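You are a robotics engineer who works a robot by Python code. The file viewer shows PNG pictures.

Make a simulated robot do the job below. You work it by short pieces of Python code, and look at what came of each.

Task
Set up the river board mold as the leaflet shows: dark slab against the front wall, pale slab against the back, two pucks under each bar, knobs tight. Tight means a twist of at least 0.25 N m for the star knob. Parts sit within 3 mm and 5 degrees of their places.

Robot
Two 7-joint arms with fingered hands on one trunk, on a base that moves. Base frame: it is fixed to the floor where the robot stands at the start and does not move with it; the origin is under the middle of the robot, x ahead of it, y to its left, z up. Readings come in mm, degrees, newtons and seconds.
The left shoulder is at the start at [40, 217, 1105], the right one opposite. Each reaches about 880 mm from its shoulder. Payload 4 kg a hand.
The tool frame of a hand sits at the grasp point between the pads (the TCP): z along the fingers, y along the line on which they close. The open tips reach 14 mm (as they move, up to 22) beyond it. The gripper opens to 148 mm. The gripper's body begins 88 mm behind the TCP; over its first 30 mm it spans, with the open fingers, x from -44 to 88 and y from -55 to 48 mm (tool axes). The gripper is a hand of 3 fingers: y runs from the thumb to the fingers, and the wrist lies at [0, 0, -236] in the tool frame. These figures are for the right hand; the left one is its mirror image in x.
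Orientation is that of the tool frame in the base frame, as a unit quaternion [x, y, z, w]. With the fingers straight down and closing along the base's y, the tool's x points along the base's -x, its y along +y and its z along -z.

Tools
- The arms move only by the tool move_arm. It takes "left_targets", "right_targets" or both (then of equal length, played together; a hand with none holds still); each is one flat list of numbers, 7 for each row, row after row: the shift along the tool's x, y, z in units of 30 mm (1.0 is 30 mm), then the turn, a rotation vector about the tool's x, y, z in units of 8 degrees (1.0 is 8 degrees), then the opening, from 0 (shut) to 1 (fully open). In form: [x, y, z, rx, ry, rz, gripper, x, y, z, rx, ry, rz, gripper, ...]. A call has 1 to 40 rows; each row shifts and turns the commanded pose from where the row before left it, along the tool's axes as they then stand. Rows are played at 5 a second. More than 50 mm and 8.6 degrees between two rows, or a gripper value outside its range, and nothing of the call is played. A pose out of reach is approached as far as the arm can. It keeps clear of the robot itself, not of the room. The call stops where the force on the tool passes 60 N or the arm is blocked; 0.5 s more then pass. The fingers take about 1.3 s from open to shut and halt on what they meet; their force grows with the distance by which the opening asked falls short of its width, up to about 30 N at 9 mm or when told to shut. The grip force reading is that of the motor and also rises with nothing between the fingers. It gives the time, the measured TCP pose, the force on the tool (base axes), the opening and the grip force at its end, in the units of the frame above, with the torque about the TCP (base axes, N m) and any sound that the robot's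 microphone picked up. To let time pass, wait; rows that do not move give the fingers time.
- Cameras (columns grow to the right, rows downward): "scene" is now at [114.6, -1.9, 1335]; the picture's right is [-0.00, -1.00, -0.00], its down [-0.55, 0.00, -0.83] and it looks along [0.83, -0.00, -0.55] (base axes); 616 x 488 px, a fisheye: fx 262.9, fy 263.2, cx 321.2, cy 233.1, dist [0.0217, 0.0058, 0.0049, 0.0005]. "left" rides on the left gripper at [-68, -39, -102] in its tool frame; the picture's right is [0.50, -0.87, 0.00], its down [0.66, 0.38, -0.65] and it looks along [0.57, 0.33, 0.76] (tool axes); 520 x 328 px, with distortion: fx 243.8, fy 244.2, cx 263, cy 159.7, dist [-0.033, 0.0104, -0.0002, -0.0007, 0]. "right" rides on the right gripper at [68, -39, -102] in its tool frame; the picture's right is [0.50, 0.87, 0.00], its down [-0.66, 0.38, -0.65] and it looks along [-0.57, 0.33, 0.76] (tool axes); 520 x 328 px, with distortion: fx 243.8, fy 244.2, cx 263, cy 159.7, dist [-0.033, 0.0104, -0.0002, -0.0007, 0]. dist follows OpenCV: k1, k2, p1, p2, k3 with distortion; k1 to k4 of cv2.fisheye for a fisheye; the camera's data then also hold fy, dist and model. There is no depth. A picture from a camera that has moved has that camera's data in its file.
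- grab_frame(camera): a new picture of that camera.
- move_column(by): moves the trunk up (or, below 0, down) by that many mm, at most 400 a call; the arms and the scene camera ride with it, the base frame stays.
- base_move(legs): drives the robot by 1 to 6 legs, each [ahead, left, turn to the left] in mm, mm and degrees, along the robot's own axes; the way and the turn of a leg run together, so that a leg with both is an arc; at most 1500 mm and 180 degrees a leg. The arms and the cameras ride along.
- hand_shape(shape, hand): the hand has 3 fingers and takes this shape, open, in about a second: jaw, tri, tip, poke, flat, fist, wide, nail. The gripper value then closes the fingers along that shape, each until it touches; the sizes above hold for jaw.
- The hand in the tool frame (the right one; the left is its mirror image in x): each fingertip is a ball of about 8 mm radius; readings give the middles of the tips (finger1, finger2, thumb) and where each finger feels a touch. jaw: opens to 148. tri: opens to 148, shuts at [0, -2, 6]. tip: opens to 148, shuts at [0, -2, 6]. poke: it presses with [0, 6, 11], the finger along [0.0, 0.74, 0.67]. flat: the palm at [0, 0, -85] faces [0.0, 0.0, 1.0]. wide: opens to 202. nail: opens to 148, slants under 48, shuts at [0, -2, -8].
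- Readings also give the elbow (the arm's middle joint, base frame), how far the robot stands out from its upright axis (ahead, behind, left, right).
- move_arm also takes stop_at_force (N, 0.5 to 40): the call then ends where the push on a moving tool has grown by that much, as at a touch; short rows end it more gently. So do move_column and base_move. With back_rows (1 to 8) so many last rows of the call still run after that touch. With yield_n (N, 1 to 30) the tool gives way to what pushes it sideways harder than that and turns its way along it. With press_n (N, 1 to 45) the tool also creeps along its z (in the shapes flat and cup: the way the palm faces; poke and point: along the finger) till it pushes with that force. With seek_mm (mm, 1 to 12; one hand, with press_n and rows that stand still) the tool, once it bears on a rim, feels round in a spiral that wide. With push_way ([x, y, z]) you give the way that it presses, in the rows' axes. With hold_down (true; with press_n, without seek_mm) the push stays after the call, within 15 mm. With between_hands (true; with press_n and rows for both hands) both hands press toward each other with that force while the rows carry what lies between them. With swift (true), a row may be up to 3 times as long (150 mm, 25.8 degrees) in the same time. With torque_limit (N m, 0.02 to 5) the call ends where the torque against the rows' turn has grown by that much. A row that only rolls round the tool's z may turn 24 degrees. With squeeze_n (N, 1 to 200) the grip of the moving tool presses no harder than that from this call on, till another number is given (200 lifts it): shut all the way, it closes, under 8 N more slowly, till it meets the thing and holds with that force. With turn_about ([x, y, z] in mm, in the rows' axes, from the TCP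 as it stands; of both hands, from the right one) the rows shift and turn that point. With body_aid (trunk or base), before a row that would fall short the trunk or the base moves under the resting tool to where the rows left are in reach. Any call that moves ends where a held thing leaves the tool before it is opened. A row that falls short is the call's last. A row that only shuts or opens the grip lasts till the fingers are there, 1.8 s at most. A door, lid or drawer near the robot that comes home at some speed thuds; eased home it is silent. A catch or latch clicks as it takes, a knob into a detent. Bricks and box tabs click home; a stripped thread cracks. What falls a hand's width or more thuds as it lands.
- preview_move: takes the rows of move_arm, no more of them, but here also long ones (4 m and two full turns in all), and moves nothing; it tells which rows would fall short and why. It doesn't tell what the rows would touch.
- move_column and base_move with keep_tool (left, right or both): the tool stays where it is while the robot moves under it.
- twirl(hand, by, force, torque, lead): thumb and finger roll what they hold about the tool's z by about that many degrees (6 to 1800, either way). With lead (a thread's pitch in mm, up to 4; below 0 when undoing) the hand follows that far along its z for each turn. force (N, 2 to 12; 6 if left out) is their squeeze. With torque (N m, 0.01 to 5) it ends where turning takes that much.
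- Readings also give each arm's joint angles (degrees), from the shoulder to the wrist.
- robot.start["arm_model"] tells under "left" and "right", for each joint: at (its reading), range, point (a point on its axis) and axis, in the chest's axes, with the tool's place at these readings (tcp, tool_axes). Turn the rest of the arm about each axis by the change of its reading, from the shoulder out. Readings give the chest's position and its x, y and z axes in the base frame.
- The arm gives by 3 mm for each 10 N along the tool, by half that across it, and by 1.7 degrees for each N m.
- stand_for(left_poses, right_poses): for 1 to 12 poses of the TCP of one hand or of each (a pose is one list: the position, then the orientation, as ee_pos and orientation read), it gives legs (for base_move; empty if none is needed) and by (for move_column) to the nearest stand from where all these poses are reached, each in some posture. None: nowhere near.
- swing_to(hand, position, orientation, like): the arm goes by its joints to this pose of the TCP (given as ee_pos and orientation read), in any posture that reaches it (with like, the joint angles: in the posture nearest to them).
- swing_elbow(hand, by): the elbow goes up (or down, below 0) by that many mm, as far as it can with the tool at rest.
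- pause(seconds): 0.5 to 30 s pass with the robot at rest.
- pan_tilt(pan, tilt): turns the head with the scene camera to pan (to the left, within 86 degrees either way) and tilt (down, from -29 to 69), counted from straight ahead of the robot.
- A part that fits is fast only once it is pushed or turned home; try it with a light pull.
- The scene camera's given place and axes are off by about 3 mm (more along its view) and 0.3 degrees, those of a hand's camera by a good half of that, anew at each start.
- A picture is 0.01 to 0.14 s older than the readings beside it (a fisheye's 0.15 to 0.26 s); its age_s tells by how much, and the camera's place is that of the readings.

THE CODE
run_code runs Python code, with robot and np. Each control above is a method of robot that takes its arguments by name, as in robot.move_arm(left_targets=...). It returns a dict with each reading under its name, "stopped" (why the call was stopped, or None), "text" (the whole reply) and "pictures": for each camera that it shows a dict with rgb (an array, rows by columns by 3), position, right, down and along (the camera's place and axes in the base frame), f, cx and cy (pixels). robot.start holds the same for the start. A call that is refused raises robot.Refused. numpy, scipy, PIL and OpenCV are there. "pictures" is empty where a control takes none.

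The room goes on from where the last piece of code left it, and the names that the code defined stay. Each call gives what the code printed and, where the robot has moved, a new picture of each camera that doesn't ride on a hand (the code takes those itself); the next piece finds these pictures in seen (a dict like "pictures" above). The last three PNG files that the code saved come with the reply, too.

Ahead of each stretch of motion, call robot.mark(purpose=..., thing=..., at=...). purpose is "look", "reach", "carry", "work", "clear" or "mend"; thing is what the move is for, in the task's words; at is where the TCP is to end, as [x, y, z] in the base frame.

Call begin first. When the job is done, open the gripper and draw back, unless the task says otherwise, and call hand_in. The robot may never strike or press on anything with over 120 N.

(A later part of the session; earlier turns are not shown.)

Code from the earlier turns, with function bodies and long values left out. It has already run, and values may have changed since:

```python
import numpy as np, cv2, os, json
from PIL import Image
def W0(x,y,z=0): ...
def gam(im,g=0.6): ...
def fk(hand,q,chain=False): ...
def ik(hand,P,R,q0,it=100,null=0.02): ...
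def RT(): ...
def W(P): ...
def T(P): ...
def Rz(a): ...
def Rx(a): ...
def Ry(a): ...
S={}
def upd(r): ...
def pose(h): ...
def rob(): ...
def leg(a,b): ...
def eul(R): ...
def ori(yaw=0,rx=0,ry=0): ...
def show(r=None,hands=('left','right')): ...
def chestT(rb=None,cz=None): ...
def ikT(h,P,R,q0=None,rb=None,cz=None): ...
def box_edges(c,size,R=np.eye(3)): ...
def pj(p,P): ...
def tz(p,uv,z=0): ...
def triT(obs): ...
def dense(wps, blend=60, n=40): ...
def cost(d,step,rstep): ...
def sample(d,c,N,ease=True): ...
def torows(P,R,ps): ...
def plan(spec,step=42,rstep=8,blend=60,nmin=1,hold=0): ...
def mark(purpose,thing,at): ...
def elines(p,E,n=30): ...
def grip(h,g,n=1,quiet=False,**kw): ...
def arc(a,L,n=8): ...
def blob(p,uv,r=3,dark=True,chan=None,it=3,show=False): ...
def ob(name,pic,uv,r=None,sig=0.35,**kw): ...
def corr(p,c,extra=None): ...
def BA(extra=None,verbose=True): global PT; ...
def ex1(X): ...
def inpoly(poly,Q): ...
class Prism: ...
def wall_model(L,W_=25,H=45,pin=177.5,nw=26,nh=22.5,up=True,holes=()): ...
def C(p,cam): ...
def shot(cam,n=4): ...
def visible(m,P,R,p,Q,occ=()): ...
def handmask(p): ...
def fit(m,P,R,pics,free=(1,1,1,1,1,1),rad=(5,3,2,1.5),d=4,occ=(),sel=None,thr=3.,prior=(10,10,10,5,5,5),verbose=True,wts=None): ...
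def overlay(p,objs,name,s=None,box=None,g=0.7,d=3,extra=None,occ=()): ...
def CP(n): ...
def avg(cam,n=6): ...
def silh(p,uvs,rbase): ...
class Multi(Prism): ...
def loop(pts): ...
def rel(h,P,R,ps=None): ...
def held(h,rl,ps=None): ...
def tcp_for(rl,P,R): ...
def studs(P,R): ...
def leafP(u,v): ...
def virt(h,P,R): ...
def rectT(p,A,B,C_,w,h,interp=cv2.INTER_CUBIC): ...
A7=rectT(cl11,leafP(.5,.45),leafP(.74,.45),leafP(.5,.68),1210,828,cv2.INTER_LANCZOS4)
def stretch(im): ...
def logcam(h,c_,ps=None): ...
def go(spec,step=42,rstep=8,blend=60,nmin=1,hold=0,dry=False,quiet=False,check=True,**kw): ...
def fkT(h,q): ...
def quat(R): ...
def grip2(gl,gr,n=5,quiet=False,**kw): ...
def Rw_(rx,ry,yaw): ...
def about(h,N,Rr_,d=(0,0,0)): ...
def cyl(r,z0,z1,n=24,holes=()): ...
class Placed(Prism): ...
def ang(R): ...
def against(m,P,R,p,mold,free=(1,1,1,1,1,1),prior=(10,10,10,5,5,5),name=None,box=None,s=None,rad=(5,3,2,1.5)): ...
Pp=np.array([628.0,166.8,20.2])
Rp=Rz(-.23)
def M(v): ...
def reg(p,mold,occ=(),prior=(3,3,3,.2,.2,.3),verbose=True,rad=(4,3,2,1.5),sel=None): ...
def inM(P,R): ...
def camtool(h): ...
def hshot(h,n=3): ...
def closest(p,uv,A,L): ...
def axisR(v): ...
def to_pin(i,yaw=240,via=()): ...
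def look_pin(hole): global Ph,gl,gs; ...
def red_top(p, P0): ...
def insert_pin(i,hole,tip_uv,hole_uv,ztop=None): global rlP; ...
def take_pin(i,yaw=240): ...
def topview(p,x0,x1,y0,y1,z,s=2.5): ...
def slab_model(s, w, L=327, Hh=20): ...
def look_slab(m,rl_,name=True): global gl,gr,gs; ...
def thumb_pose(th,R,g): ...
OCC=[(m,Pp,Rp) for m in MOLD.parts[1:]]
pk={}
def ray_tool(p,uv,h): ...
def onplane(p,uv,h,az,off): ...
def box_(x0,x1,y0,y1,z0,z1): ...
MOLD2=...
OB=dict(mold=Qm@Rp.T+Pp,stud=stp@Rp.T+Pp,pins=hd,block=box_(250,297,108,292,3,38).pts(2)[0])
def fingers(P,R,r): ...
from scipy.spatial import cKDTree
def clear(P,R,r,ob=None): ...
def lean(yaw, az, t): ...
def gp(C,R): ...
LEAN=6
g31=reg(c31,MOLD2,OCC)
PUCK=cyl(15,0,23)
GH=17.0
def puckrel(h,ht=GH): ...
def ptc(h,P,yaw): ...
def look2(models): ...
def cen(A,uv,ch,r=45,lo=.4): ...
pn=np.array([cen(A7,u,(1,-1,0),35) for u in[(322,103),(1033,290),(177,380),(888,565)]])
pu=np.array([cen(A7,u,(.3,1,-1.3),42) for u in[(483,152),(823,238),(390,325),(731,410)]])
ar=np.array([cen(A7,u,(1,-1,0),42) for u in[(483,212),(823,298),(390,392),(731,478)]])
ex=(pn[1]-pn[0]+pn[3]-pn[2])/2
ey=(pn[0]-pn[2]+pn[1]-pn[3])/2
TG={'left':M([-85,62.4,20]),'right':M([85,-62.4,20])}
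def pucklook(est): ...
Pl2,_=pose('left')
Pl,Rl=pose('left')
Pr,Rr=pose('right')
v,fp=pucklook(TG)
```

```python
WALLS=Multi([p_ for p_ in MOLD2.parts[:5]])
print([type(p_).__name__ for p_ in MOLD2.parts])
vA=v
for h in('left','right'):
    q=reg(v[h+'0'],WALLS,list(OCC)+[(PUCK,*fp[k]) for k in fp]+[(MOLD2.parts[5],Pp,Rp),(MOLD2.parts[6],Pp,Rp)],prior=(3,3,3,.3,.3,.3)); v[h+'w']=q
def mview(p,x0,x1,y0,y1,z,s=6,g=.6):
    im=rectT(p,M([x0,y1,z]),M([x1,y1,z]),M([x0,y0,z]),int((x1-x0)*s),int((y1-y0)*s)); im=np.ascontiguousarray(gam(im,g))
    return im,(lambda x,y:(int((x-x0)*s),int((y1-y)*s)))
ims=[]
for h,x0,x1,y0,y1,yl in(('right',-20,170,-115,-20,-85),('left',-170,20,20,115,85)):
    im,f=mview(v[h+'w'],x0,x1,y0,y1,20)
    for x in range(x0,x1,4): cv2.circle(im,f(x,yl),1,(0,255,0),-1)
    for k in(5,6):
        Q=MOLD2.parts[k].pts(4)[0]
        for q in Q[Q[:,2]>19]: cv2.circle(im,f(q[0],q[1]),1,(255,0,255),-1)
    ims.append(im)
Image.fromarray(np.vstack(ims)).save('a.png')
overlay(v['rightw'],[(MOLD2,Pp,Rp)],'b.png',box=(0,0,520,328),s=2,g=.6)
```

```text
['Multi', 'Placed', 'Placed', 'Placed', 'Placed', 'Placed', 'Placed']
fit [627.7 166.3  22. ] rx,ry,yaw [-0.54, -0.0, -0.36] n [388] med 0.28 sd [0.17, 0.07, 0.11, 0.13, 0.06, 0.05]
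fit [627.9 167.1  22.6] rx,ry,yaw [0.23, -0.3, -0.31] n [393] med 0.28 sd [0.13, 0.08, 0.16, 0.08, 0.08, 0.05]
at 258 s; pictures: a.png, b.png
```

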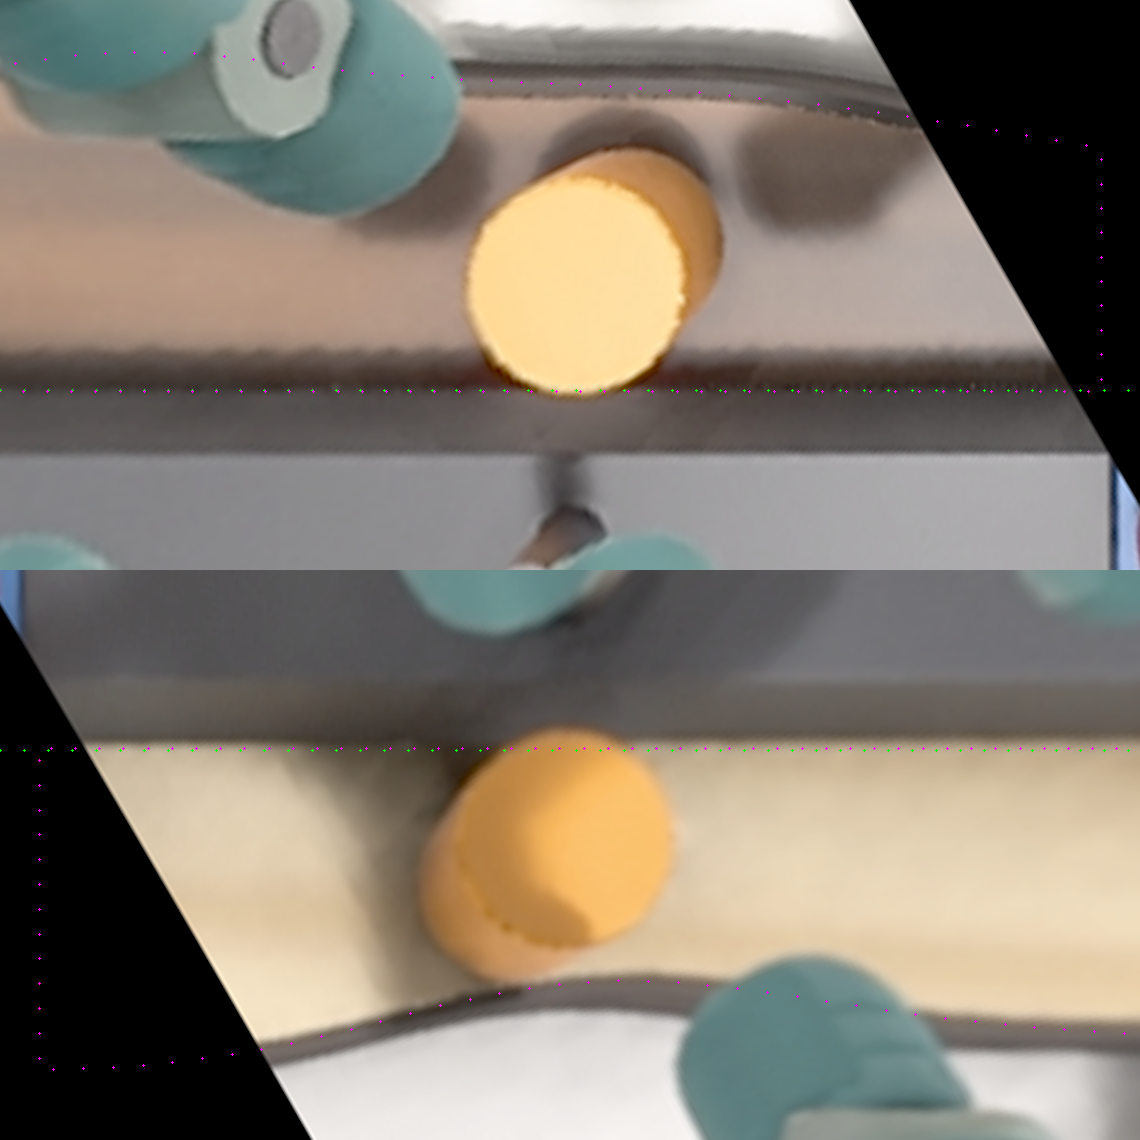

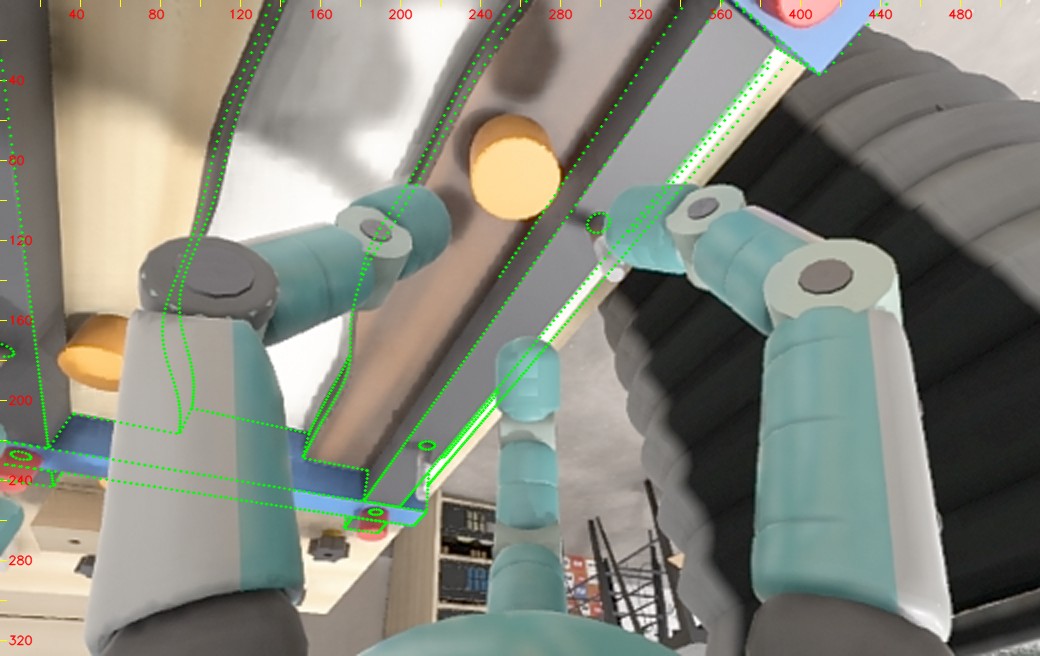

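```python
occ=list(OCC)+[(PUCK,*fp[k]) for k in fp]+[(MOLD2.parts[5],Pp,Rp),(MOLD2.parts[6],Pp,Rp)]
v['scenew']=reg(shot('scene',8),WALLS,occ)
for r_,h_ in((15.5,22),(16,22),(16,24),(16,20)):
    m=cyl(r_,0,h_,n=36); print(r_,h_)
    for h in fp:
        f2=fit(m,fp[h][0],np.eye(3),[v[h+'w'],v['scenew']],free=(1,1,1,0,0,0),d=1.5,occ=[(MOLD2,Pp,Rp)],verbose=True); 
        f3=fit(m,f2[0],np.eye(3),[v['scenew']],free=(1,1,0,0,0,0),d=1.5,occ=[(MOLD2,Pp,Rp)],verbose=False); print('    ',inM(*f2)[0],inM(*f3)[0])
PUCK=cyl(16,0,22,n=36)
fq={h:fit(PUCK,fp[h][0],np.eye(3),[v[h+'w'],v['scenew']],free=(1,1,1,0,0,0),d=1.5,occ=[(MOLD2,Pp,Rp)],verbose=False) for h in fp}
ims=[overlay(v[h+'w'],[(PUCK,*fq[h]),(MOLD2,Pp,Rp)],None,box=(220,40,330,150),s=6,occ=[(PUCK,*fq[h])],extra=np.array([M([x,y,78]) for x in(-85,85) for y in(-97.5,97.5)])) for h in fq]
Image.fromarray(np.hstack(ims)).save('a.png')
overlay(v['scenew'],[(PUCK,*fq['right']),(MOLD2,Pp,Rp)],'b.png',box=(305,260,355,305),s=16,occ=[(MOLD2,Pp,Rp)],extra=np.array([M([85,-97.5,78])]))
```

```text
fit [627.7 166.9  19.8] rx,ry,yaw [0.19, 0.08, -0.09] n [1061] med 0.2 sd [0.1, 0.17, 0.23, 0.1, 0.1, 0.05]
15.5 22
fit [543.4 228.9  41.6] rx,ry,yaw [0.0, 0.0, 0.0] n [50, 36] med 0.25 sd [0.25, 0.26, 0.55, 0.0, 0.0, 0.0]
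     [-84.9  61.8  21.4] [-84.7  62.   21.4]
fit [713.1 106.   40.3] rx,ry,yaw [0.0, 0.0, 0.0] n [51, 34] med 0.2 sd [0.19, 0.15, 0.4, 0.0, 0.0, 0.0]
     [ 85.3 -60.5  20.1] [ 85.3 -60.8  20.1]
16 22
fit [543.3 228.9  40.9] rx,ry,yaw [0.0, 0.0, 0.0] n [51, 37] med 0.28 sd [0.32, 0.27, 0.66, 0.0, 0.0, 0.0]
     [-85.   61.8  20.7] [-85.3  62.5  20.7]
fit [712.7 105.8  39.2] rx,ry,yaw [0.0, 0.0, 0.0] n [52, 33] med 0.25 sd [0.19, 0.18, 0.44, 0.0, 0.0, 0.0]
     [ 84.9 -60.7  19. ] [ 85.2 -60.   19. ]
16 24
fit [543.1 228.9  39.1] rx,ry,yaw [0.0, 0.0, 0.0] n [44, 20] med 0.15 sd [0.3, 0.26, 0.63, 0.0, 0.0, 0.0]
     [-85.2  61.7  18.9] [-85.2  61.9  18.9]
fit [712.8 105.9  37.4] rx,ry,yaw [0.0, 0.0, 0.0] n [36, 29] med 0.19 sd [0.19, 0.19, 0.41, 0.0, 0.0, 0.0]
     [ 85.1 -60.6  17.2] [ 85.2 -60.1  17.2]
16 20
fit [543.3 229.   42.9] rx,ry,yaw [0.0, 0.0, 0.0] n [52, 35] med 0.22 sd [0.24, 0.23, 0.56, 0.0, 0.0, 0.0]
     [-84.9  61.8  22.7] [-85.1  62.8  22.7]
fit [712.8 105.9  41.3] rx,ry,yaw [0.0, 0.0, 0.0] n [52, 34] med 0.15 sd [0.16, 0.15, 0.4, 0.0, 0.0, 0.0]
     [ 85.  -60.6  21.1] [ 85.2 -60.1  21.1]
at 258 s; pictures: a.png, b.png
```

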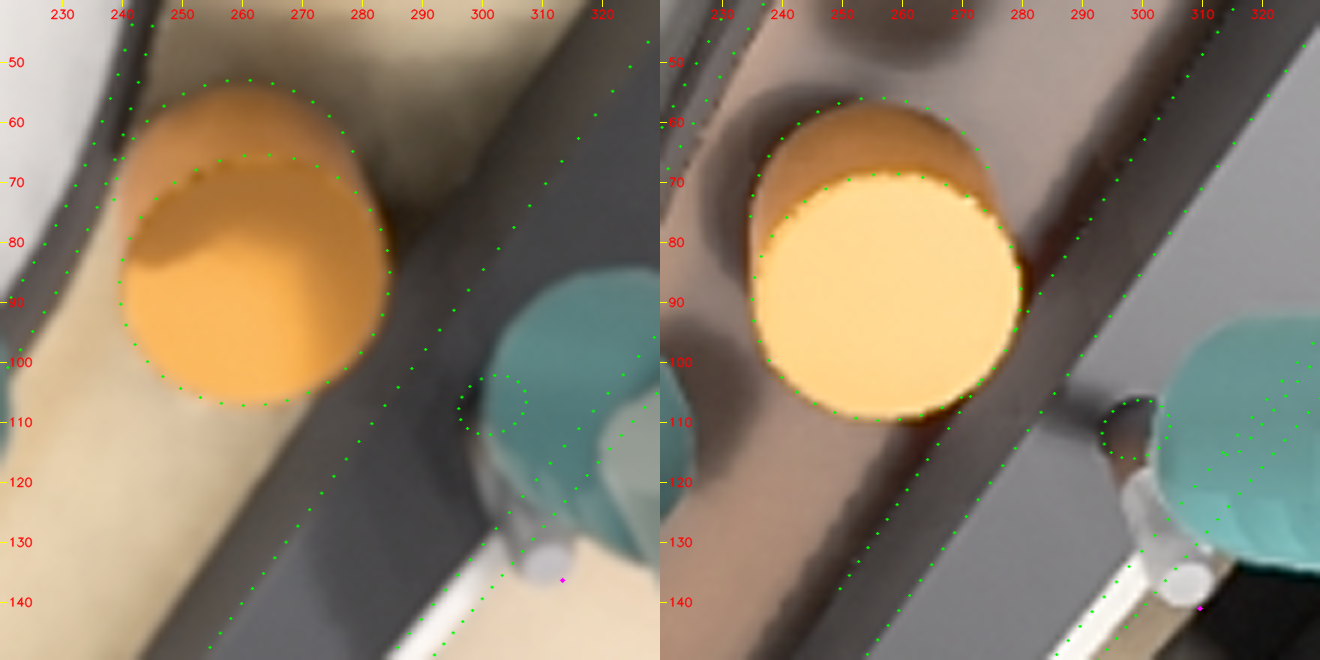

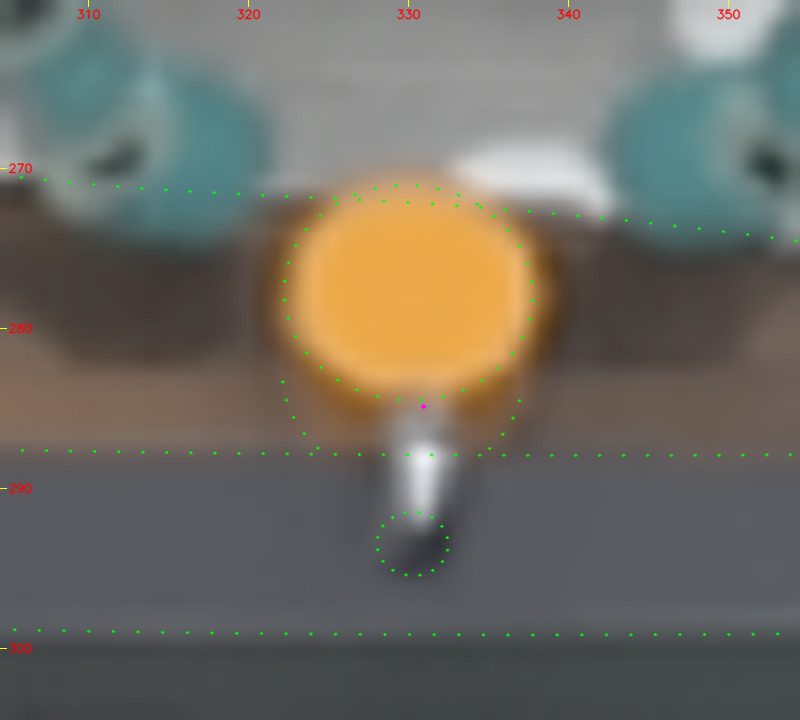

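```python
print([np.round(o[0].pts(3)[0].mean(0),1).tolist() for o in OCC])
for q in(pu,ar):
    dx=(q[1]-q[0]+q[3]-q[2])/2; dy=(q[0]-q[2]+q[1]-q[3])/2
    print(dx@ex/(ex@ex), dy@ey/(ey@ey)*97.5)
print(pu[0]-pu[2],pu[1]-pu[3],pn[0]-pn[2],pn[1]-pn[3])
for ch in((1,0,-1),(1,.5,-1.5),(.5,1,-1.5),(0,1,-1)):
  for lo in(.3,.5,.65):
    q=np.array([cen(A7,u,ch,36,lo) for u in pu]); dy=(q[0]-q[2]+q[1]-q[3])/2; dx=(q[1]-q[0]+q[3]-q[2])/2
    print(ch,lo,round(dy@ey/(ey@ey)*97.5,1),round(dx@ex/(ex@ex),4))
```

```text
[[-0.0, 97.5, 22.4], [-0.0, -97.5, 22.4], [-177.5, 0.0, 21.3], [177.5, 0.0, 21.3]]
0.4790831665742432 62.30931834948805
0.4794831987681223 63.55939338085048
[  91.8 -176.9] [  91.1 -176.8] [ 143.8 -275.9] [ 143.3 -277.3]
(1, 0, -1) 0.3 62.5 0.4793
(1, 0, -1) 0.5 62.4 0.4794
(1, 0, -1) 0.65 62.4 0.4794
(1, 0.5, -1.5) 0.3 62.4 0.4792
(1, 0.5, -1.5) 0.5 62.4 0.4793
(1, 0.5, -1.5) 0.65 62.4 0.4793
(0.5, 1, -1.5) 0.3 62.3 0.4791
(0.5, 1, -1.5) 0.5 62.3 0.4791
(0.5, 1, -1.5) 0.65 62.3 0.479
(0, 1, -1) 0.3 62.2 0.4789
(0, 1, -1) 0.5 62.2 0.4787
(0, 1, -1) 0.65 62.3 0.4786
at 258 s; pictures: none, as the robot has not moved
```

```python
PK={'BL':fq['left'][0],'FR':fq['right'][0]}
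for n in('L2','R2'):
    pk[n]=fit(PUCK,[*pk[n][:2],2.5],np.eye(3),[v['scenew']],free=(1,1,0,0,0,0),d=1.5)[0]
fit(PUCK,[*pk['R2'][:2],2.5],np.eye(3),[g31],free=(1,1,0,0,0,0),d=1.5); fit(PUCK,[*pk['L2'][:2],2.5],np.eye(3),[g31],free=(1,1,0,0,0,0),d=1.5)
OB['pucks']=np.concatenate([PUCK.pts(2)[0]+PK[k] for k in PK])
RL2=lean(210,120,LEAN); RR2=lean(210,240,LEAN)
Gl=gp(pk['L2']+[0,0,GH],RL2); Gr=gp(pk['R2']+[0,0,GH],RR2)
sp={'left':[(np.array([480,215,140]),ori(232),.32),(Gl+[20,-3,105],RL2,.32),(Gl+[0,0,45],RL2,.32),(Gl,RL2,.32,.5)],
    'right':[(np.array([800,100,142]),ori(188),.32),(Gr+[-50,10,100],RR2,.32),(Gr+[0,0,45],RR2,.32),(Gr,RR2,.32,.5)]}
pl=go(sp,dry=True,step=38)
cc={h:[min(clear(P,R,32).values()) for P,R,g in pl[h]] for h in pl}; print(cc)
assert min(min(c) for c in cc.values())>6
mark('reach','pucks',Gr)
go(sp,step=38,hold=1)
grip2(0,0,n=4,squeeze_n=12)
hl=hshot('left'); hr=hshot('right')
a1=fit(PUCK,pk['L2'],np.eye(3),[hl],free=(1,1,0,0,0,0),d=1.5)[0]; a2=fit(PUCK,pk['R2'],np.eye(3),[hr],free=(1,1,0,0,0,0),d=1.5)[0]
a=overlay(hl,[(PUCK,a1,np.eye(3))],None,box=(180,60,340,210),s=4); b=overlay(hr,[(PUCK,a2,np.eye(3))],None,box=(180,60,340,210),s=4)
Image.fromarray(np.hstack([a,b])).save('a.png')
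print(puckrel('left'),puckrel('right'))
g32=reg(shot('scene',6),WALLS,occ)
for k in PK: print(k,inM(*fit(PUCK,PK[k],np.eye(3),[g32],free=(1,1,0,0,0,0),d=1.5,occ=[(MOLD2,Pp,Rp)],verbose=False))[0])
```

```text
fit [346.7 231.5   2.5] rx,ry,yaw [0.0, 0.0, 0.0] n [54] med 0.23 sd [0.51, 0.56, 0.0, 0.0, 0.0, 0.0]
fit [1073.5   32.2    2.5] rx,ry,yaw [0.0, 0.0, 0.0] n [53] med 0.21 sd [0.43, 0.42, 0.0, 0.0, 0.0, 0.0]
fit [1073.    32.3    2.5] rx,ry,yaw [0.0, 0.0, 0.0] n [54] med 0.27 sd [0.53, 0.49, 0.0, 0.0, 0.0, 0.0]
fit [347.6 230.7   2.5] rx,ry,yaw [0.0, 0.0, 0.0] n [54] med 0.26 sd [0.67, 0.48, 0.0, 0.0, 0.0, 0.0]
14 rows: every row is in reach
left fingertips at the last pose, as now bent (base frame): [[1033.0, -373.0, 880.0], [1088.0, -372.0, 880.0], [1059.0, -325.0, 875.0]]
right fingertips at the last pose, as now bent (base frame): [[1627.0, -900.0, 878.0], [1573.0, -900.0, 874.0], [1600.0, -853.0, 879.0]]
{'left': [30.4, 34.0, 46.4, 61.2, 59.5, 58.7, 59.2, 51.6, 39.9, 31.1, 26.2, 21.4, 16.5, 14.1], 'right': [23.4, 34.5, 63.0, 62.4, 60.7, 74.7, 101.3, 133.5, 163.0, 183.0, 195.5, 196.1, 192.2, 189.6]}
stopped: None t 262.2
  > left joints allow a turn about the tool's z of [210.0, -160.0]
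  > right joints allow a turn about the tool's z of [170.0, -170.0]
left T [346.3 231.7  24.8] rx,ry,yaw [  -5.3   -2.8 -149.8] F [ 0.4  0.8 -0.6] M [0.0, 0.01, -0.01] open 45.2 grip 0.1
   q [85.8, 53.6, -95.0, 88.5, -118.5, 101.5, 33.1] elbow [201.5  10.  306.5] tips [[-26.9, 16.4, 5.0], [27.8, 16.1, 6.6], [0.8, -31.0, 5.7]]
right T [1075.    34.1   24.8] rx,ry,yaw [   5.2   -3.1 -150.3] F [ 0.2 -0.3  0.6] M [-0.02, -0.02, 0.0] open 47.8 grip 0.0
   q [93.9, 84.7, -110.1, 139.9, -137.1, 94.5, -0.7] elbow [1272.5 -165.2  319.7] tips [[27.6, 15.9, 6.3], [-27.0, 16.7, 5.4], [0.3, -31.6, 5.7]]
stopped: None t 264.1
  > left_mean force [-0.32, 0.1, 0.11]
  > left_touch [[-14.7, 8.1, 6.2], [13.8, 9.2, 4.8], [0.5, -15.7, 5.5]]
  > right_mean force [0.03, 0.18, -0.03]
  > right_touch [[13.4, 7.7, 4.7], [-13.3, 7.6, 6.4], [-0.9, -15.7, 4.9]]
  > left joints allow a turn about the tool's z of [210.0, -160.0]
  > right joints allow a turn about the tool's z of [170.0, -170.0]
left T [346.3 231.9  24.7] rx,ry,yaw [  -5.3   -2.8 -149.8] F [-0.  -0.1  0.2] M [0.01, 0.03, -0.01] open 25.4 grip 12.1
   q [85.8, 53.5, -95.0, 88.5, -118.5, 101.5, 33.1] elbow [201.5  10.  306.5] tips [[-18.0, 11.0, 6.1], [19.7, 11.4, 6.1], [0.4, -20.0, 5.6]]
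right T [1074.9   34.2   24.7] rx,ry,yaw [   5.2   -3.1 -150.3] F [ 1.   0.1 -0.6] M [-0.0, 0.02, 0.03] open 30.4 grip 8.2
   q [93.9, 84.7, -110.1, 139.9, -137.1, 94.5, -0.7] elbow [1272.5 -165.2  319.7] tips [[17.9, 11.3, 5.0], [-18.9, 10.4, 5.0], [-0.5, -22.3, 4.5]]
fit [346.1 230.3   2.5] rx,ry,yaw [0.0, 0.0, 0.0] n [30] med 0.36 sd [0.2, 0.18, 0.0, 0.0, 0.0, 0.0]
fit [1073.4   34.2    2.5] rx,ry,yaw [0.0, 0.0, 0.0] n [28] med 0.45 sd [0.22, 0.19, 0.0, 0.0, 0.0, 0.0]
(array([1. , 1.3]), np.float64(21.29738667363897)) (array([-0.2, -0.6]), np.float64(21.68635287041518))
fit [628.  166.7  20.4] rx,ry,yaw [0.41, 0.03, -0.17] n [1218] med 0.2 sd [0.1, 0.17, 0.21, 0.1, 0.09, 0.05]
BL [-85.1  62.1  20.7]
FR [ 85.7 -59.9  19. ]
at 264 s; pictures: scene, a.png
```

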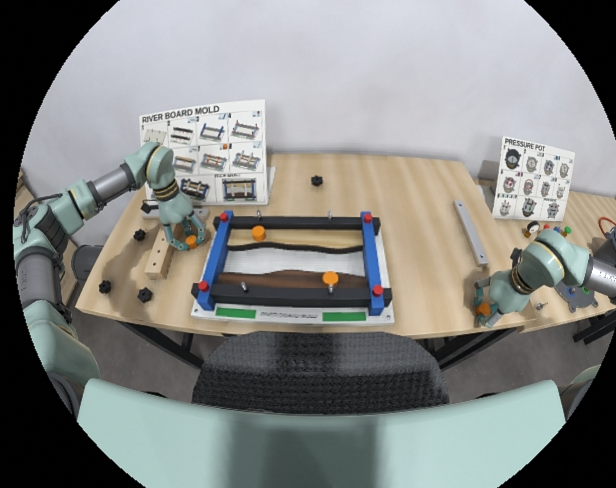

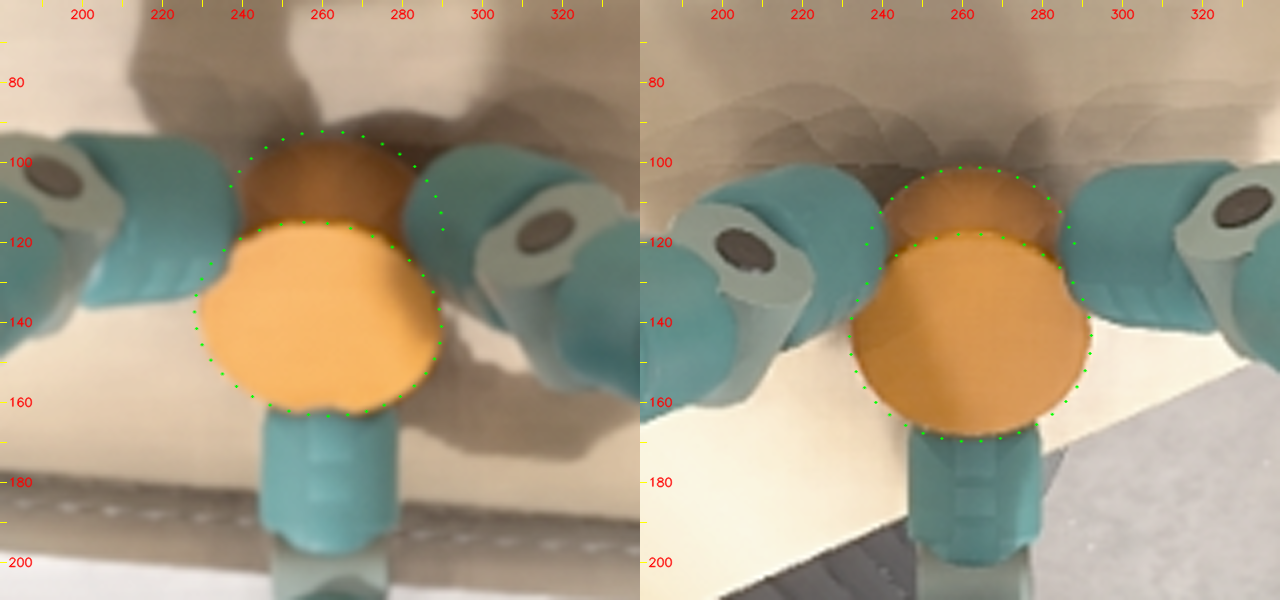

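```python
PUCK=cyl(15.6,0,22.5,n=36)
RLp={'left':rel('left',a1,np.eye(3)),'right':rel('right',a2,np.eye(3))}
tl=M([-85,-62.4,20]); tr=M([85,62.4,20]); TG={'left':tl,'right':tr}
sp={'left':[(*ptc('left',a1+[0,0,50],0),0),(*ptc('left',a1+[25,-20,105],-5),0),(*ptc('left',tl+[-35,25,65],-25),0),(*ptc('left',tl+[0,2,35],-30),0),(*ptc('left',tl+[0,0,11],-30),0,.5)],
    'right':[(*ptc('right',a2+[0,0,45],0),0),(*ptc('right',a2+[-50,25,105],3),0),(*ptc('right',tr+[45,-28,68],25),0),(*ptc('right',tr+[0,-2,36],30),0),(*ptc('right',tr+[0,0,11],30),0,.5)]}
pl=go(sp,dry=True,step=38)
cc={h:[min(clear(P,R,22).values()) for P,R,g in pl[h]] for h in pl}; print(cc)
cp={h:[round(float(min(cKDTree(o_).query(PUCK.pts(3)[0]+held(h,RLp[h],(P,R))[0])[0].min() for o_ in OB.values()))) for P,R,g in pl[h]] for h in pl}; print(cp)
assert min(min(c) for c in cc.values())>2 and min(min(c) for c in cp.values())>4
mark('carry','pucks',ptc('right',tr,30)[0])
go(sp,step=38)
SL=[(MOLD2.parts[5],Pp,Rp),(MOLD2.parts[6],Pp,Rp)]
def look2(models):
    oc=list(OCC)+SL+[(PUCK,PK[k],np.eye(3)) for k in PK]+list(models); out={}
    out['scene']=reg(shot('scene',6),WALLS,oc,verbose=False)
    for h in('left','right'):
        out[h+'0']=hshot(h); out[h]=reg(out[h+'0'],WALLS,oc,prior=(3,3,3,.3,.3,.3))
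    return out
hp={h:held(h,RLp[h])[0] for h in RLp}; print({h:inM(hp[h],np.eye(3))[0] for h in hp})
v,fp=pucklook(hp)
```

```text
15 rows: every row is in reach
left fingertips at the last pose, as now bent (base frame): [[1148.0, -563.0, 928.0], [1181.0, -581.0, 928.0], [1179.0, -545.0, 925.0]]
right fingertips at the last pose, as now bent (base frame): [[1400.0, -539.0, 929.0], [1369.0, -557.0, 925.0], [1368.0, -520.0, 929.0]]
{'left': [23.7, 35.9, 46.8, 57.5, 60.6, 55.7, 53.8, 50.1, 49.6, 53.5, 41.6, 25.3, 21.0, 10.2, 5.9], 'right': [199.6, 198.5, 186.1, 166.3, 138.7, 110.9, 86.2, 71.4, 56.7, 52.1, 53.2, 39.5, 18.7, 11.2, 4.1]}
{'left': [36, 36, 50, 57, 59, 50, 44, 44, 44, 45, 46, 28, 12, 9, 12], 'right': [210, 205, 190, 165, 135, 106, 83, 65, 48, 46, 46, 48, 22, 8, 13]}
stopped: None t 268.3
  > left_touch [[-13.7, 7.9, 6.5], [13.2, 9.4, 5.2], [-0.2, -15.9, 5.6]]
  > right_touch [[13.0, 8.0, 4.1], [-13.6, 8.2, 5.9], [0.7, -16.1, 5.2]]
  > left joints allow a turn about the tool's z of [230.0, -150.0]
  > right joints allow a turn about the tool's z of [200.0, -170.0]
left T [542.2 103.9  75.1] rx,ry,yaw [  -5.9   -0.1 -179.9] F [-0.8  0.  -0.8] M [0.0, 0.04, 0.0] open 25.7 grip 12.1
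   q [88.8, 39.4, -91.1, 124.5, -121.1, 108.7, 50.1] elbow [272.1  68.4 316.7] tips [[-18.0, 11.0, 6.1], [19.7, 11.4, 6.1], [0.4, -20.0, 5.6]]
right T [713.4 226.8  74.5] rx,ry,yaw [   5.8   -0.2 -120.2] F [-0.4  0.7  0.4] M [-0.01, -0.0, 0.02] open 30.5 grip 12.1
   q [95.4, 15.8, -99.9, 98.1, -121.4, 96.1, -6.1] elbow [979.7 130.8 352.9] tips [[17.9, 11.3, 5.0], [-18.4, 9.8, 5.2], [-0.5, -22.3, 4.5]]
{'left': array([-86.3, -64.5,  32.7]), 'right': array([83.9, 59.5, 32.1])}
fit [628.5 165.   22.3] rx,ry,yaw [0.04, -0.32, -0.43] n [290] med 0.3 sd [0.13, 0.16, 0.19, 0.08, 0.07, 0.07]
fit [628.1 165.9  22.8] rx,ry,yaw [-0.48, -0.02, -0.32] n [319] med 0.25 sd [0.12, 0.09, 0.16, 0.05, 0.07, 0.04]
left [-85.6 -63.6  30.2] free tilt (array([-85.5, -63.8,  30.5]), array([-1.6, -1.7,  0.2])) scene [-86.5 -65.   30.2]
right [83.7 61.7 30.5] free tilt (array([84. , 61.7, 30.7]), array([-0.4, -1.2,  0.2])) scene [82.  62.3 30.5]
at 268 s; pictures: scene, a.png, b.png
```

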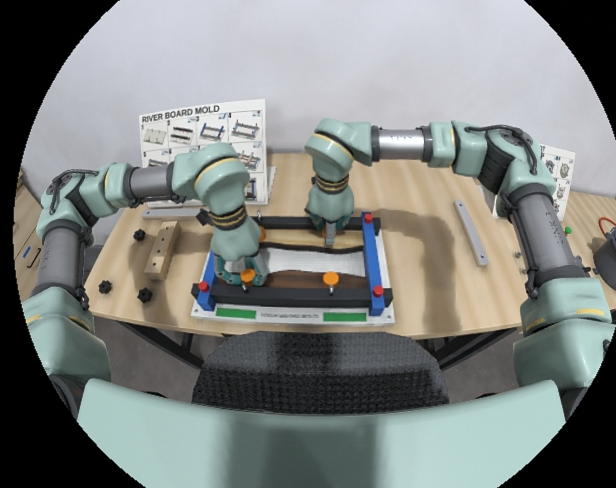

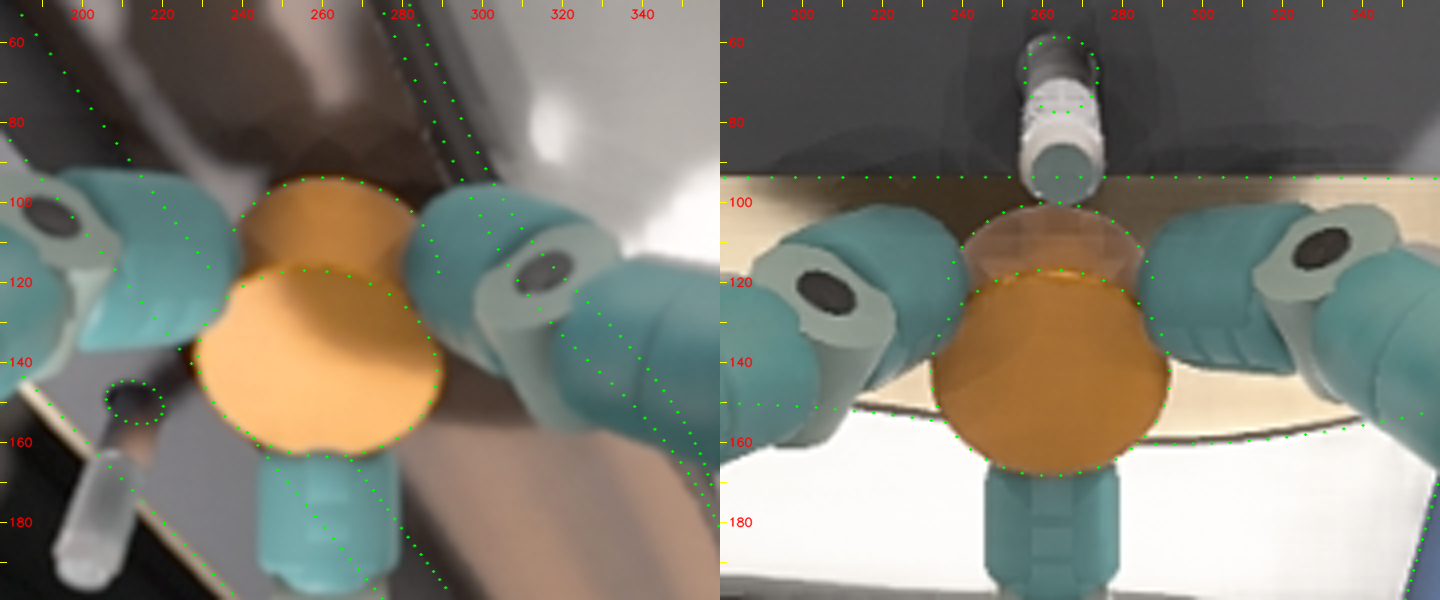

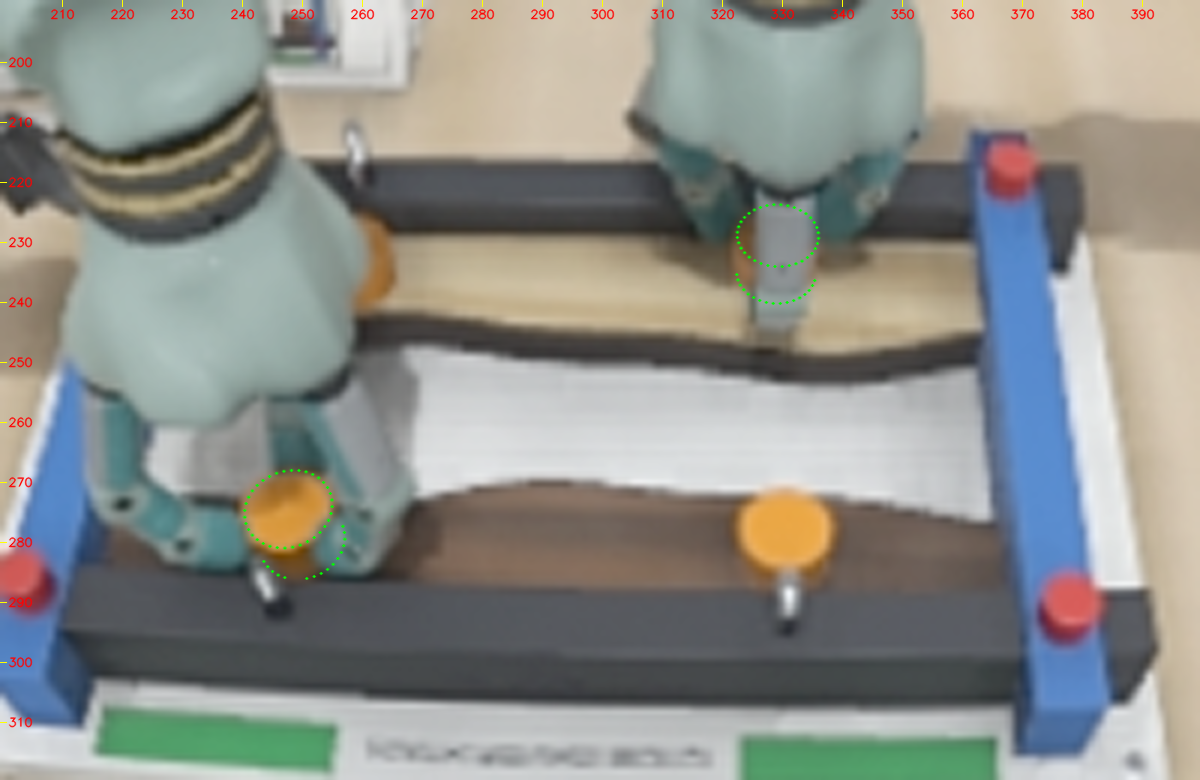

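```python
dd={'left':np.array([.7,1.6,-10.3]),'right':np.array([1.4,.7,-10.5])}
sp={}
for h in TG:
    P,R=pose(h); d=dd[h]
    sp[h]=[(P+[d[0],d[1],-4],R,0,.3),(P+d+[0,0,-2],R,0,.2)]
PS0={h:pose(h) for h in TG}
r=go(sp,stop_at_force=4,blend=3)
for h in TG: print(h,pose(h)[0]-PS0[h][0])
v,fp=pucklook(TG)
```

```text
stopped: None t 269.4
  > left_touch [[-14.6, 8.2, 6.4], [15.2, 10.9, 4.9], [0.6, -14.0, 6.4]]
  > right_touch [[13.4, 8.1, 4.7], [-14.2, 7.8, 5.1], [-0.4, -16.0, 5.1]]
  > left joints allow a turn about the tool's z of [230.0, -150.0]
  > right joints allow a turn about the tool's z of [200.0, -170.0]
left T [543.7 106.5  64.4] rx,ry,yaw [  -5.8   -0.2 -179.9] F [0.1 0.  2.8] M [0.05, 0.01, 0.01] open 26.3 grip 11.7
   q [87.7, 39.0, -91.8, 123.8, -122.2, 107.8, 50.3] elbow [268.7  71.5 312.9] tips [[-18.0, 11.0, 6.1], [19.7, 11.4, 6.1], [0.1, -19.1, 5.9]]
right T [714.4 227.9  63.5] rx,ry,yaw [   6.2   -0.1 -120.2] F [0.1 0.8 1.7] M [-0.01, 0.0, 0.04] open 30.4 grip 12.0
   q [94.3, 15.9, -100.4, 98.0, -122.2, 95.2, -5.8] elbow [980.5 130.2 345.1] tips [[17.9, 11.3, 5.0], [-18.4, 9.8, 5.2], [-0.5, -22.3, 4.5]]
left [  1.5   2.6 -10.7]
right [  1.    1.1 -11. ]
fit [627.8 165.8  22.5] rx,ry,yaw [0.21, -0.3, -0.34] n [281] med 0.27 sd [0.11, 0.15, 0.19, 0.08, 0.06, 0.06]
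fit [627.4 166.8  22.4] rx,ry,yaw [-0.17, 0.13, -0.36] n [343] med 0.21 sd [0.13, 0.07, 0.13, 0.04, 0.07, 0.03]
left [-83.6 -61.7  20.1] free tilt (array([-83.4, -61.7,  20.1]), array([-0.3, -1. ,  0.2])) scene [-82.9 -62.2  20.1]
right [85.2 62.2 20. ] free tilt (array([85.3, 62.2, 19.6]), array([ 1.3, -0.3,  0.2])) scene [88.8 53.3 20. ]
at 269 s; pictures: scene, a.png, b.png
```

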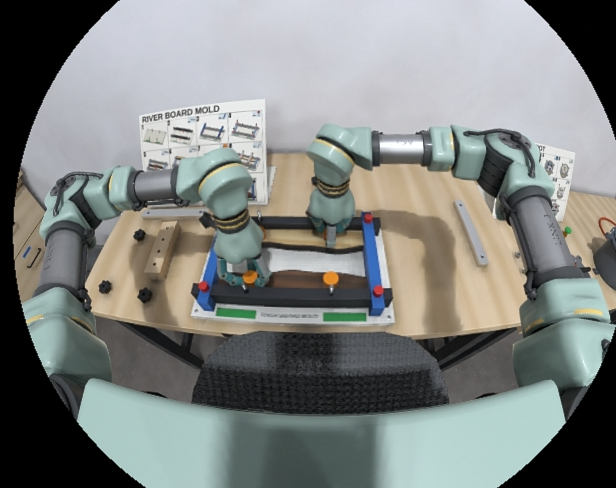

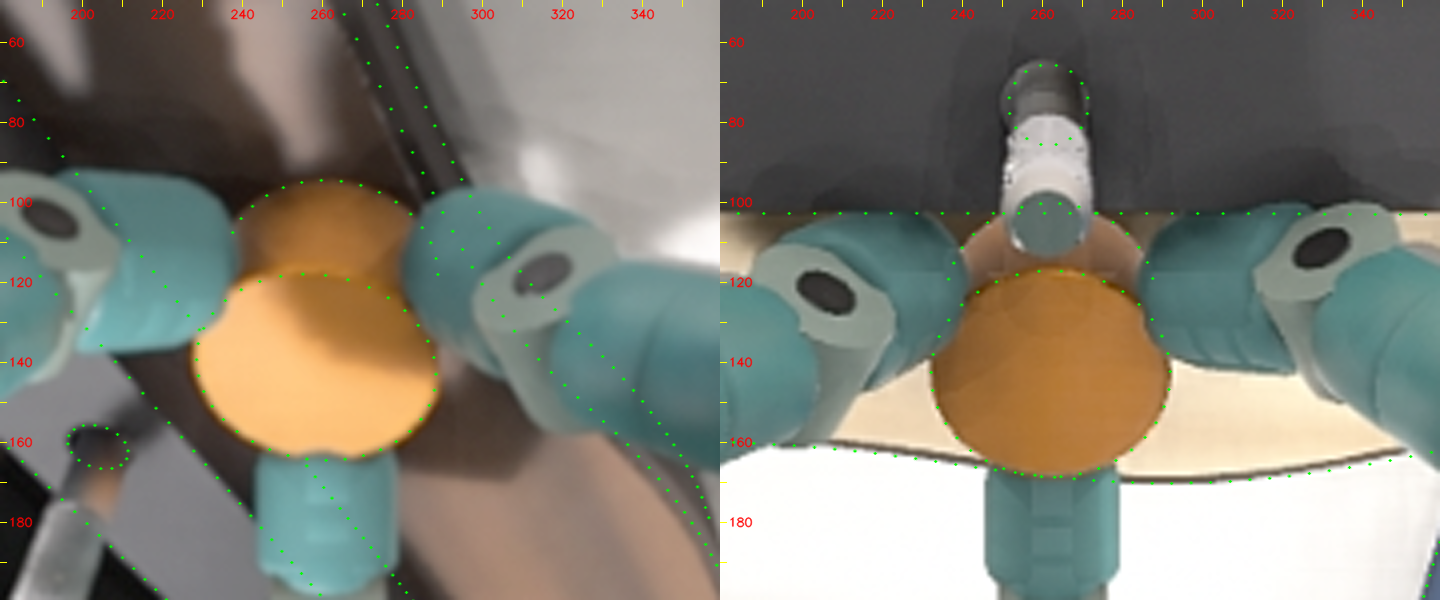

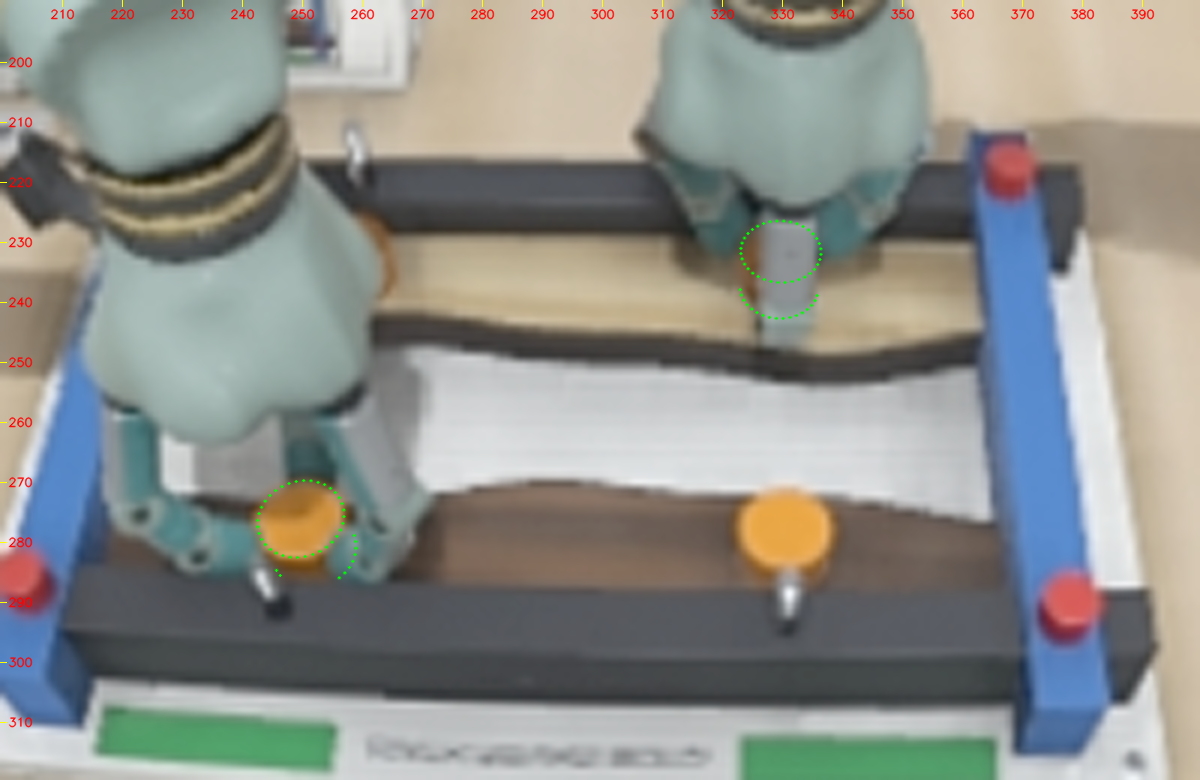

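```python
Pl,Rl=pose('left'); Pr,Rr=pose('right')
go({'left':[(Pl+[-1.2,-.3,.6],Rl,0,.03)]},blend=0,quiet=True)
mark('clear','pucks',Pr+[0,-5,60])
grip2(.25,.25,n=1,quiet=True); show()
Pl,Rl=pose('left'); Pr,Rr=pose('right')
go({'left':[(Pl+[0,1.2,4],Rl,.26,.15),(Pl+[0,2.5,22],Rl,.27,.4),(Pl+[0,5,60],Rl,.32)],
    'right':[(Pr+[0,-1.2,4],Rr,.26,.15),(Pr+[0,-2.5,22],Rr,.27,.4),(Pr+[0,-5,60],Rr,.32)]},blend=3)
v,fp=pucklook(TG)
PK['FL']=fp['left'][0]; PK['BR']=fp['right'][0]
for k in PK:
    f=fit(PUCK,PK[k],np.eye(3),[v['left'],v['right'],v['scene']],free=(1,1,1,0,0,0),d=1.5,occ=[(MOLD2,Pp,Rp)]); print(k,inM(*f)[0])
a=overlay(v['left'],[(PUCK,PK[k],np.eye(3)) for k in PK],None,box=(0,0,520,328),s=2,occ=[(MOLD2,Pp,Rp)]); b=overlay(v['right'],[(PUCK,PK[k],np.eye(3)) for k in PK],None,box=(0,0,520,328),s=2,occ=[(MOLD2,Pp,Rp)])
Image.fromarray(np.vstack([a,b])).save('a.png')
```

```text
left T [542.2 106.6  63.4] rx,ry,yaw [  -5.8   -0.1 -179.8] F [-0.3 -0.7  0.2] M [-0.02, 0.01, -0.03] open 36.3 grip 0.0
   q [87.7, 39.3, -91.8, 123.9, -122.2, 107.7, 50.1] elbow [268.7  69.  312.2] tips [[-23.7, 14.7, 5.8], [23.4, 12.5, 6.1], [0.5, -26.4, 6.7]]
right T [714.2 228.2  61.9] rx,ry,yaw [   5.9    0.  -120.2] F [ 0.5 -0.3 -1. ] M [0.01, -0.02, 0.01] open 37.8 grip 0.1
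   q [94.2, 15.8, -100.4, 97.9, -122.3, 95.2, -5.7] elbow [978.9 129.2 346.7] tips [[21.7, 13.3, 4.5], [-23.3, 12.5, 5.9], [-0.6, -25.4, 5.2]]
stopped: None t 272.9
  > left joints allow a turn about the tool's z of [220.0, -160.0]
  > right joints allow a turn about the tool's z of [210.0, -170.0]
left T [540.9 111.2 122.8] rx,ry,yaw [ -6.   -0.1 179.6] F [ 0.4  0.  -0.3] M [-0.02, -0.01, 0.01] open 46.4 grip 0.1
   q [94.7, 39.2, -88.6, 122.7, -115.9, 112.8, 46.4] elbow [266.7  71.2 349.9] tips [[-28.0, 15.7, 5.7], [26.5, 15.7, 6.0], [0.6, -31.9, 5.7]]
right T [714.7 222.9 122.4] rx,ry,yaw [   5.9    0.  -120.2] F [ 0.5 -0.4  0.3] M [0.03, -0.05, -0.05] open 46.6 grip 0.1
   q [100.5, 16.5, -98.0, 99.3, -117.6, 99.6, -7.9] elbow [986.8 120.8 386.1] tips [[26.4, 15.8, 6.3], [-26.9, 16.0, 5.9], [0.1, -31.5, 5.5]]
fit [627.3 166.8  22.6] rx,ry,yaw [1.07, -0.31, -0.32] n [354] med 0.22 sd [0.15, 0.08, 0.15, 0.09, 0.08, 0.06]
fit [626.5 167.   22.7] rx,ry,yaw [-0.3, -0.0, -0.22] n [542] med 0.35 sd [0.12, 0.07, 0.16, 0.06, 0.06, 0.03]
left [-85.4 -61.9  19.8] free tilt (array([-85.1, -61.9,  19.8]), array([-0.2, -1.3,  0.2])) scene [-85.8 -62.4  19.8]
right [85.7 62.4 21. ] free tilt (array([85.7, 62.6, 20.8]), array([ 1.2, -0.2,  0.2])) scene [85.2 62.  21. ]
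fit [543.2 229.1  38.9] rx,ry,yaw [0.0, 0.0, 0.0] n [17, 30, 16] med 0.4 sd [0.23, 0.16, 0.23, 0.0, 0.0, 0.0]
BL [-85.1  62.   18.7]
fit [713.2 105.8  39.8] rx,ry,yaw [0.0, 0.0, 0.0] n [53, 9, 39] med 0.22 sd [0.22, 0.19, 0.22, 0.0, 0.0, 0.0]
FR [ 85.4 -60.6  19.6]
fit [542.3 105.3  40. ] rx,ry,yaw [0.0, 0.0, 0.0] n [51, 0, 34] med 0.26 sd [0.18, 0.17, 0.37, 0.0, 0.0, 0.0]
FL [-85.4 -61.9  19.8]
fit [713.9 228.6  40.4] rx,ry,yaw [0.0, 0.0, 0.0] n [15, 50, 34] med 0.32 sd [0.14, 0.18, 0.5, 0.0, 0.0, 0.0]
BR [85.6 62.2 20.2]
at 273 s; pictures: scene, b.png, a.png
```

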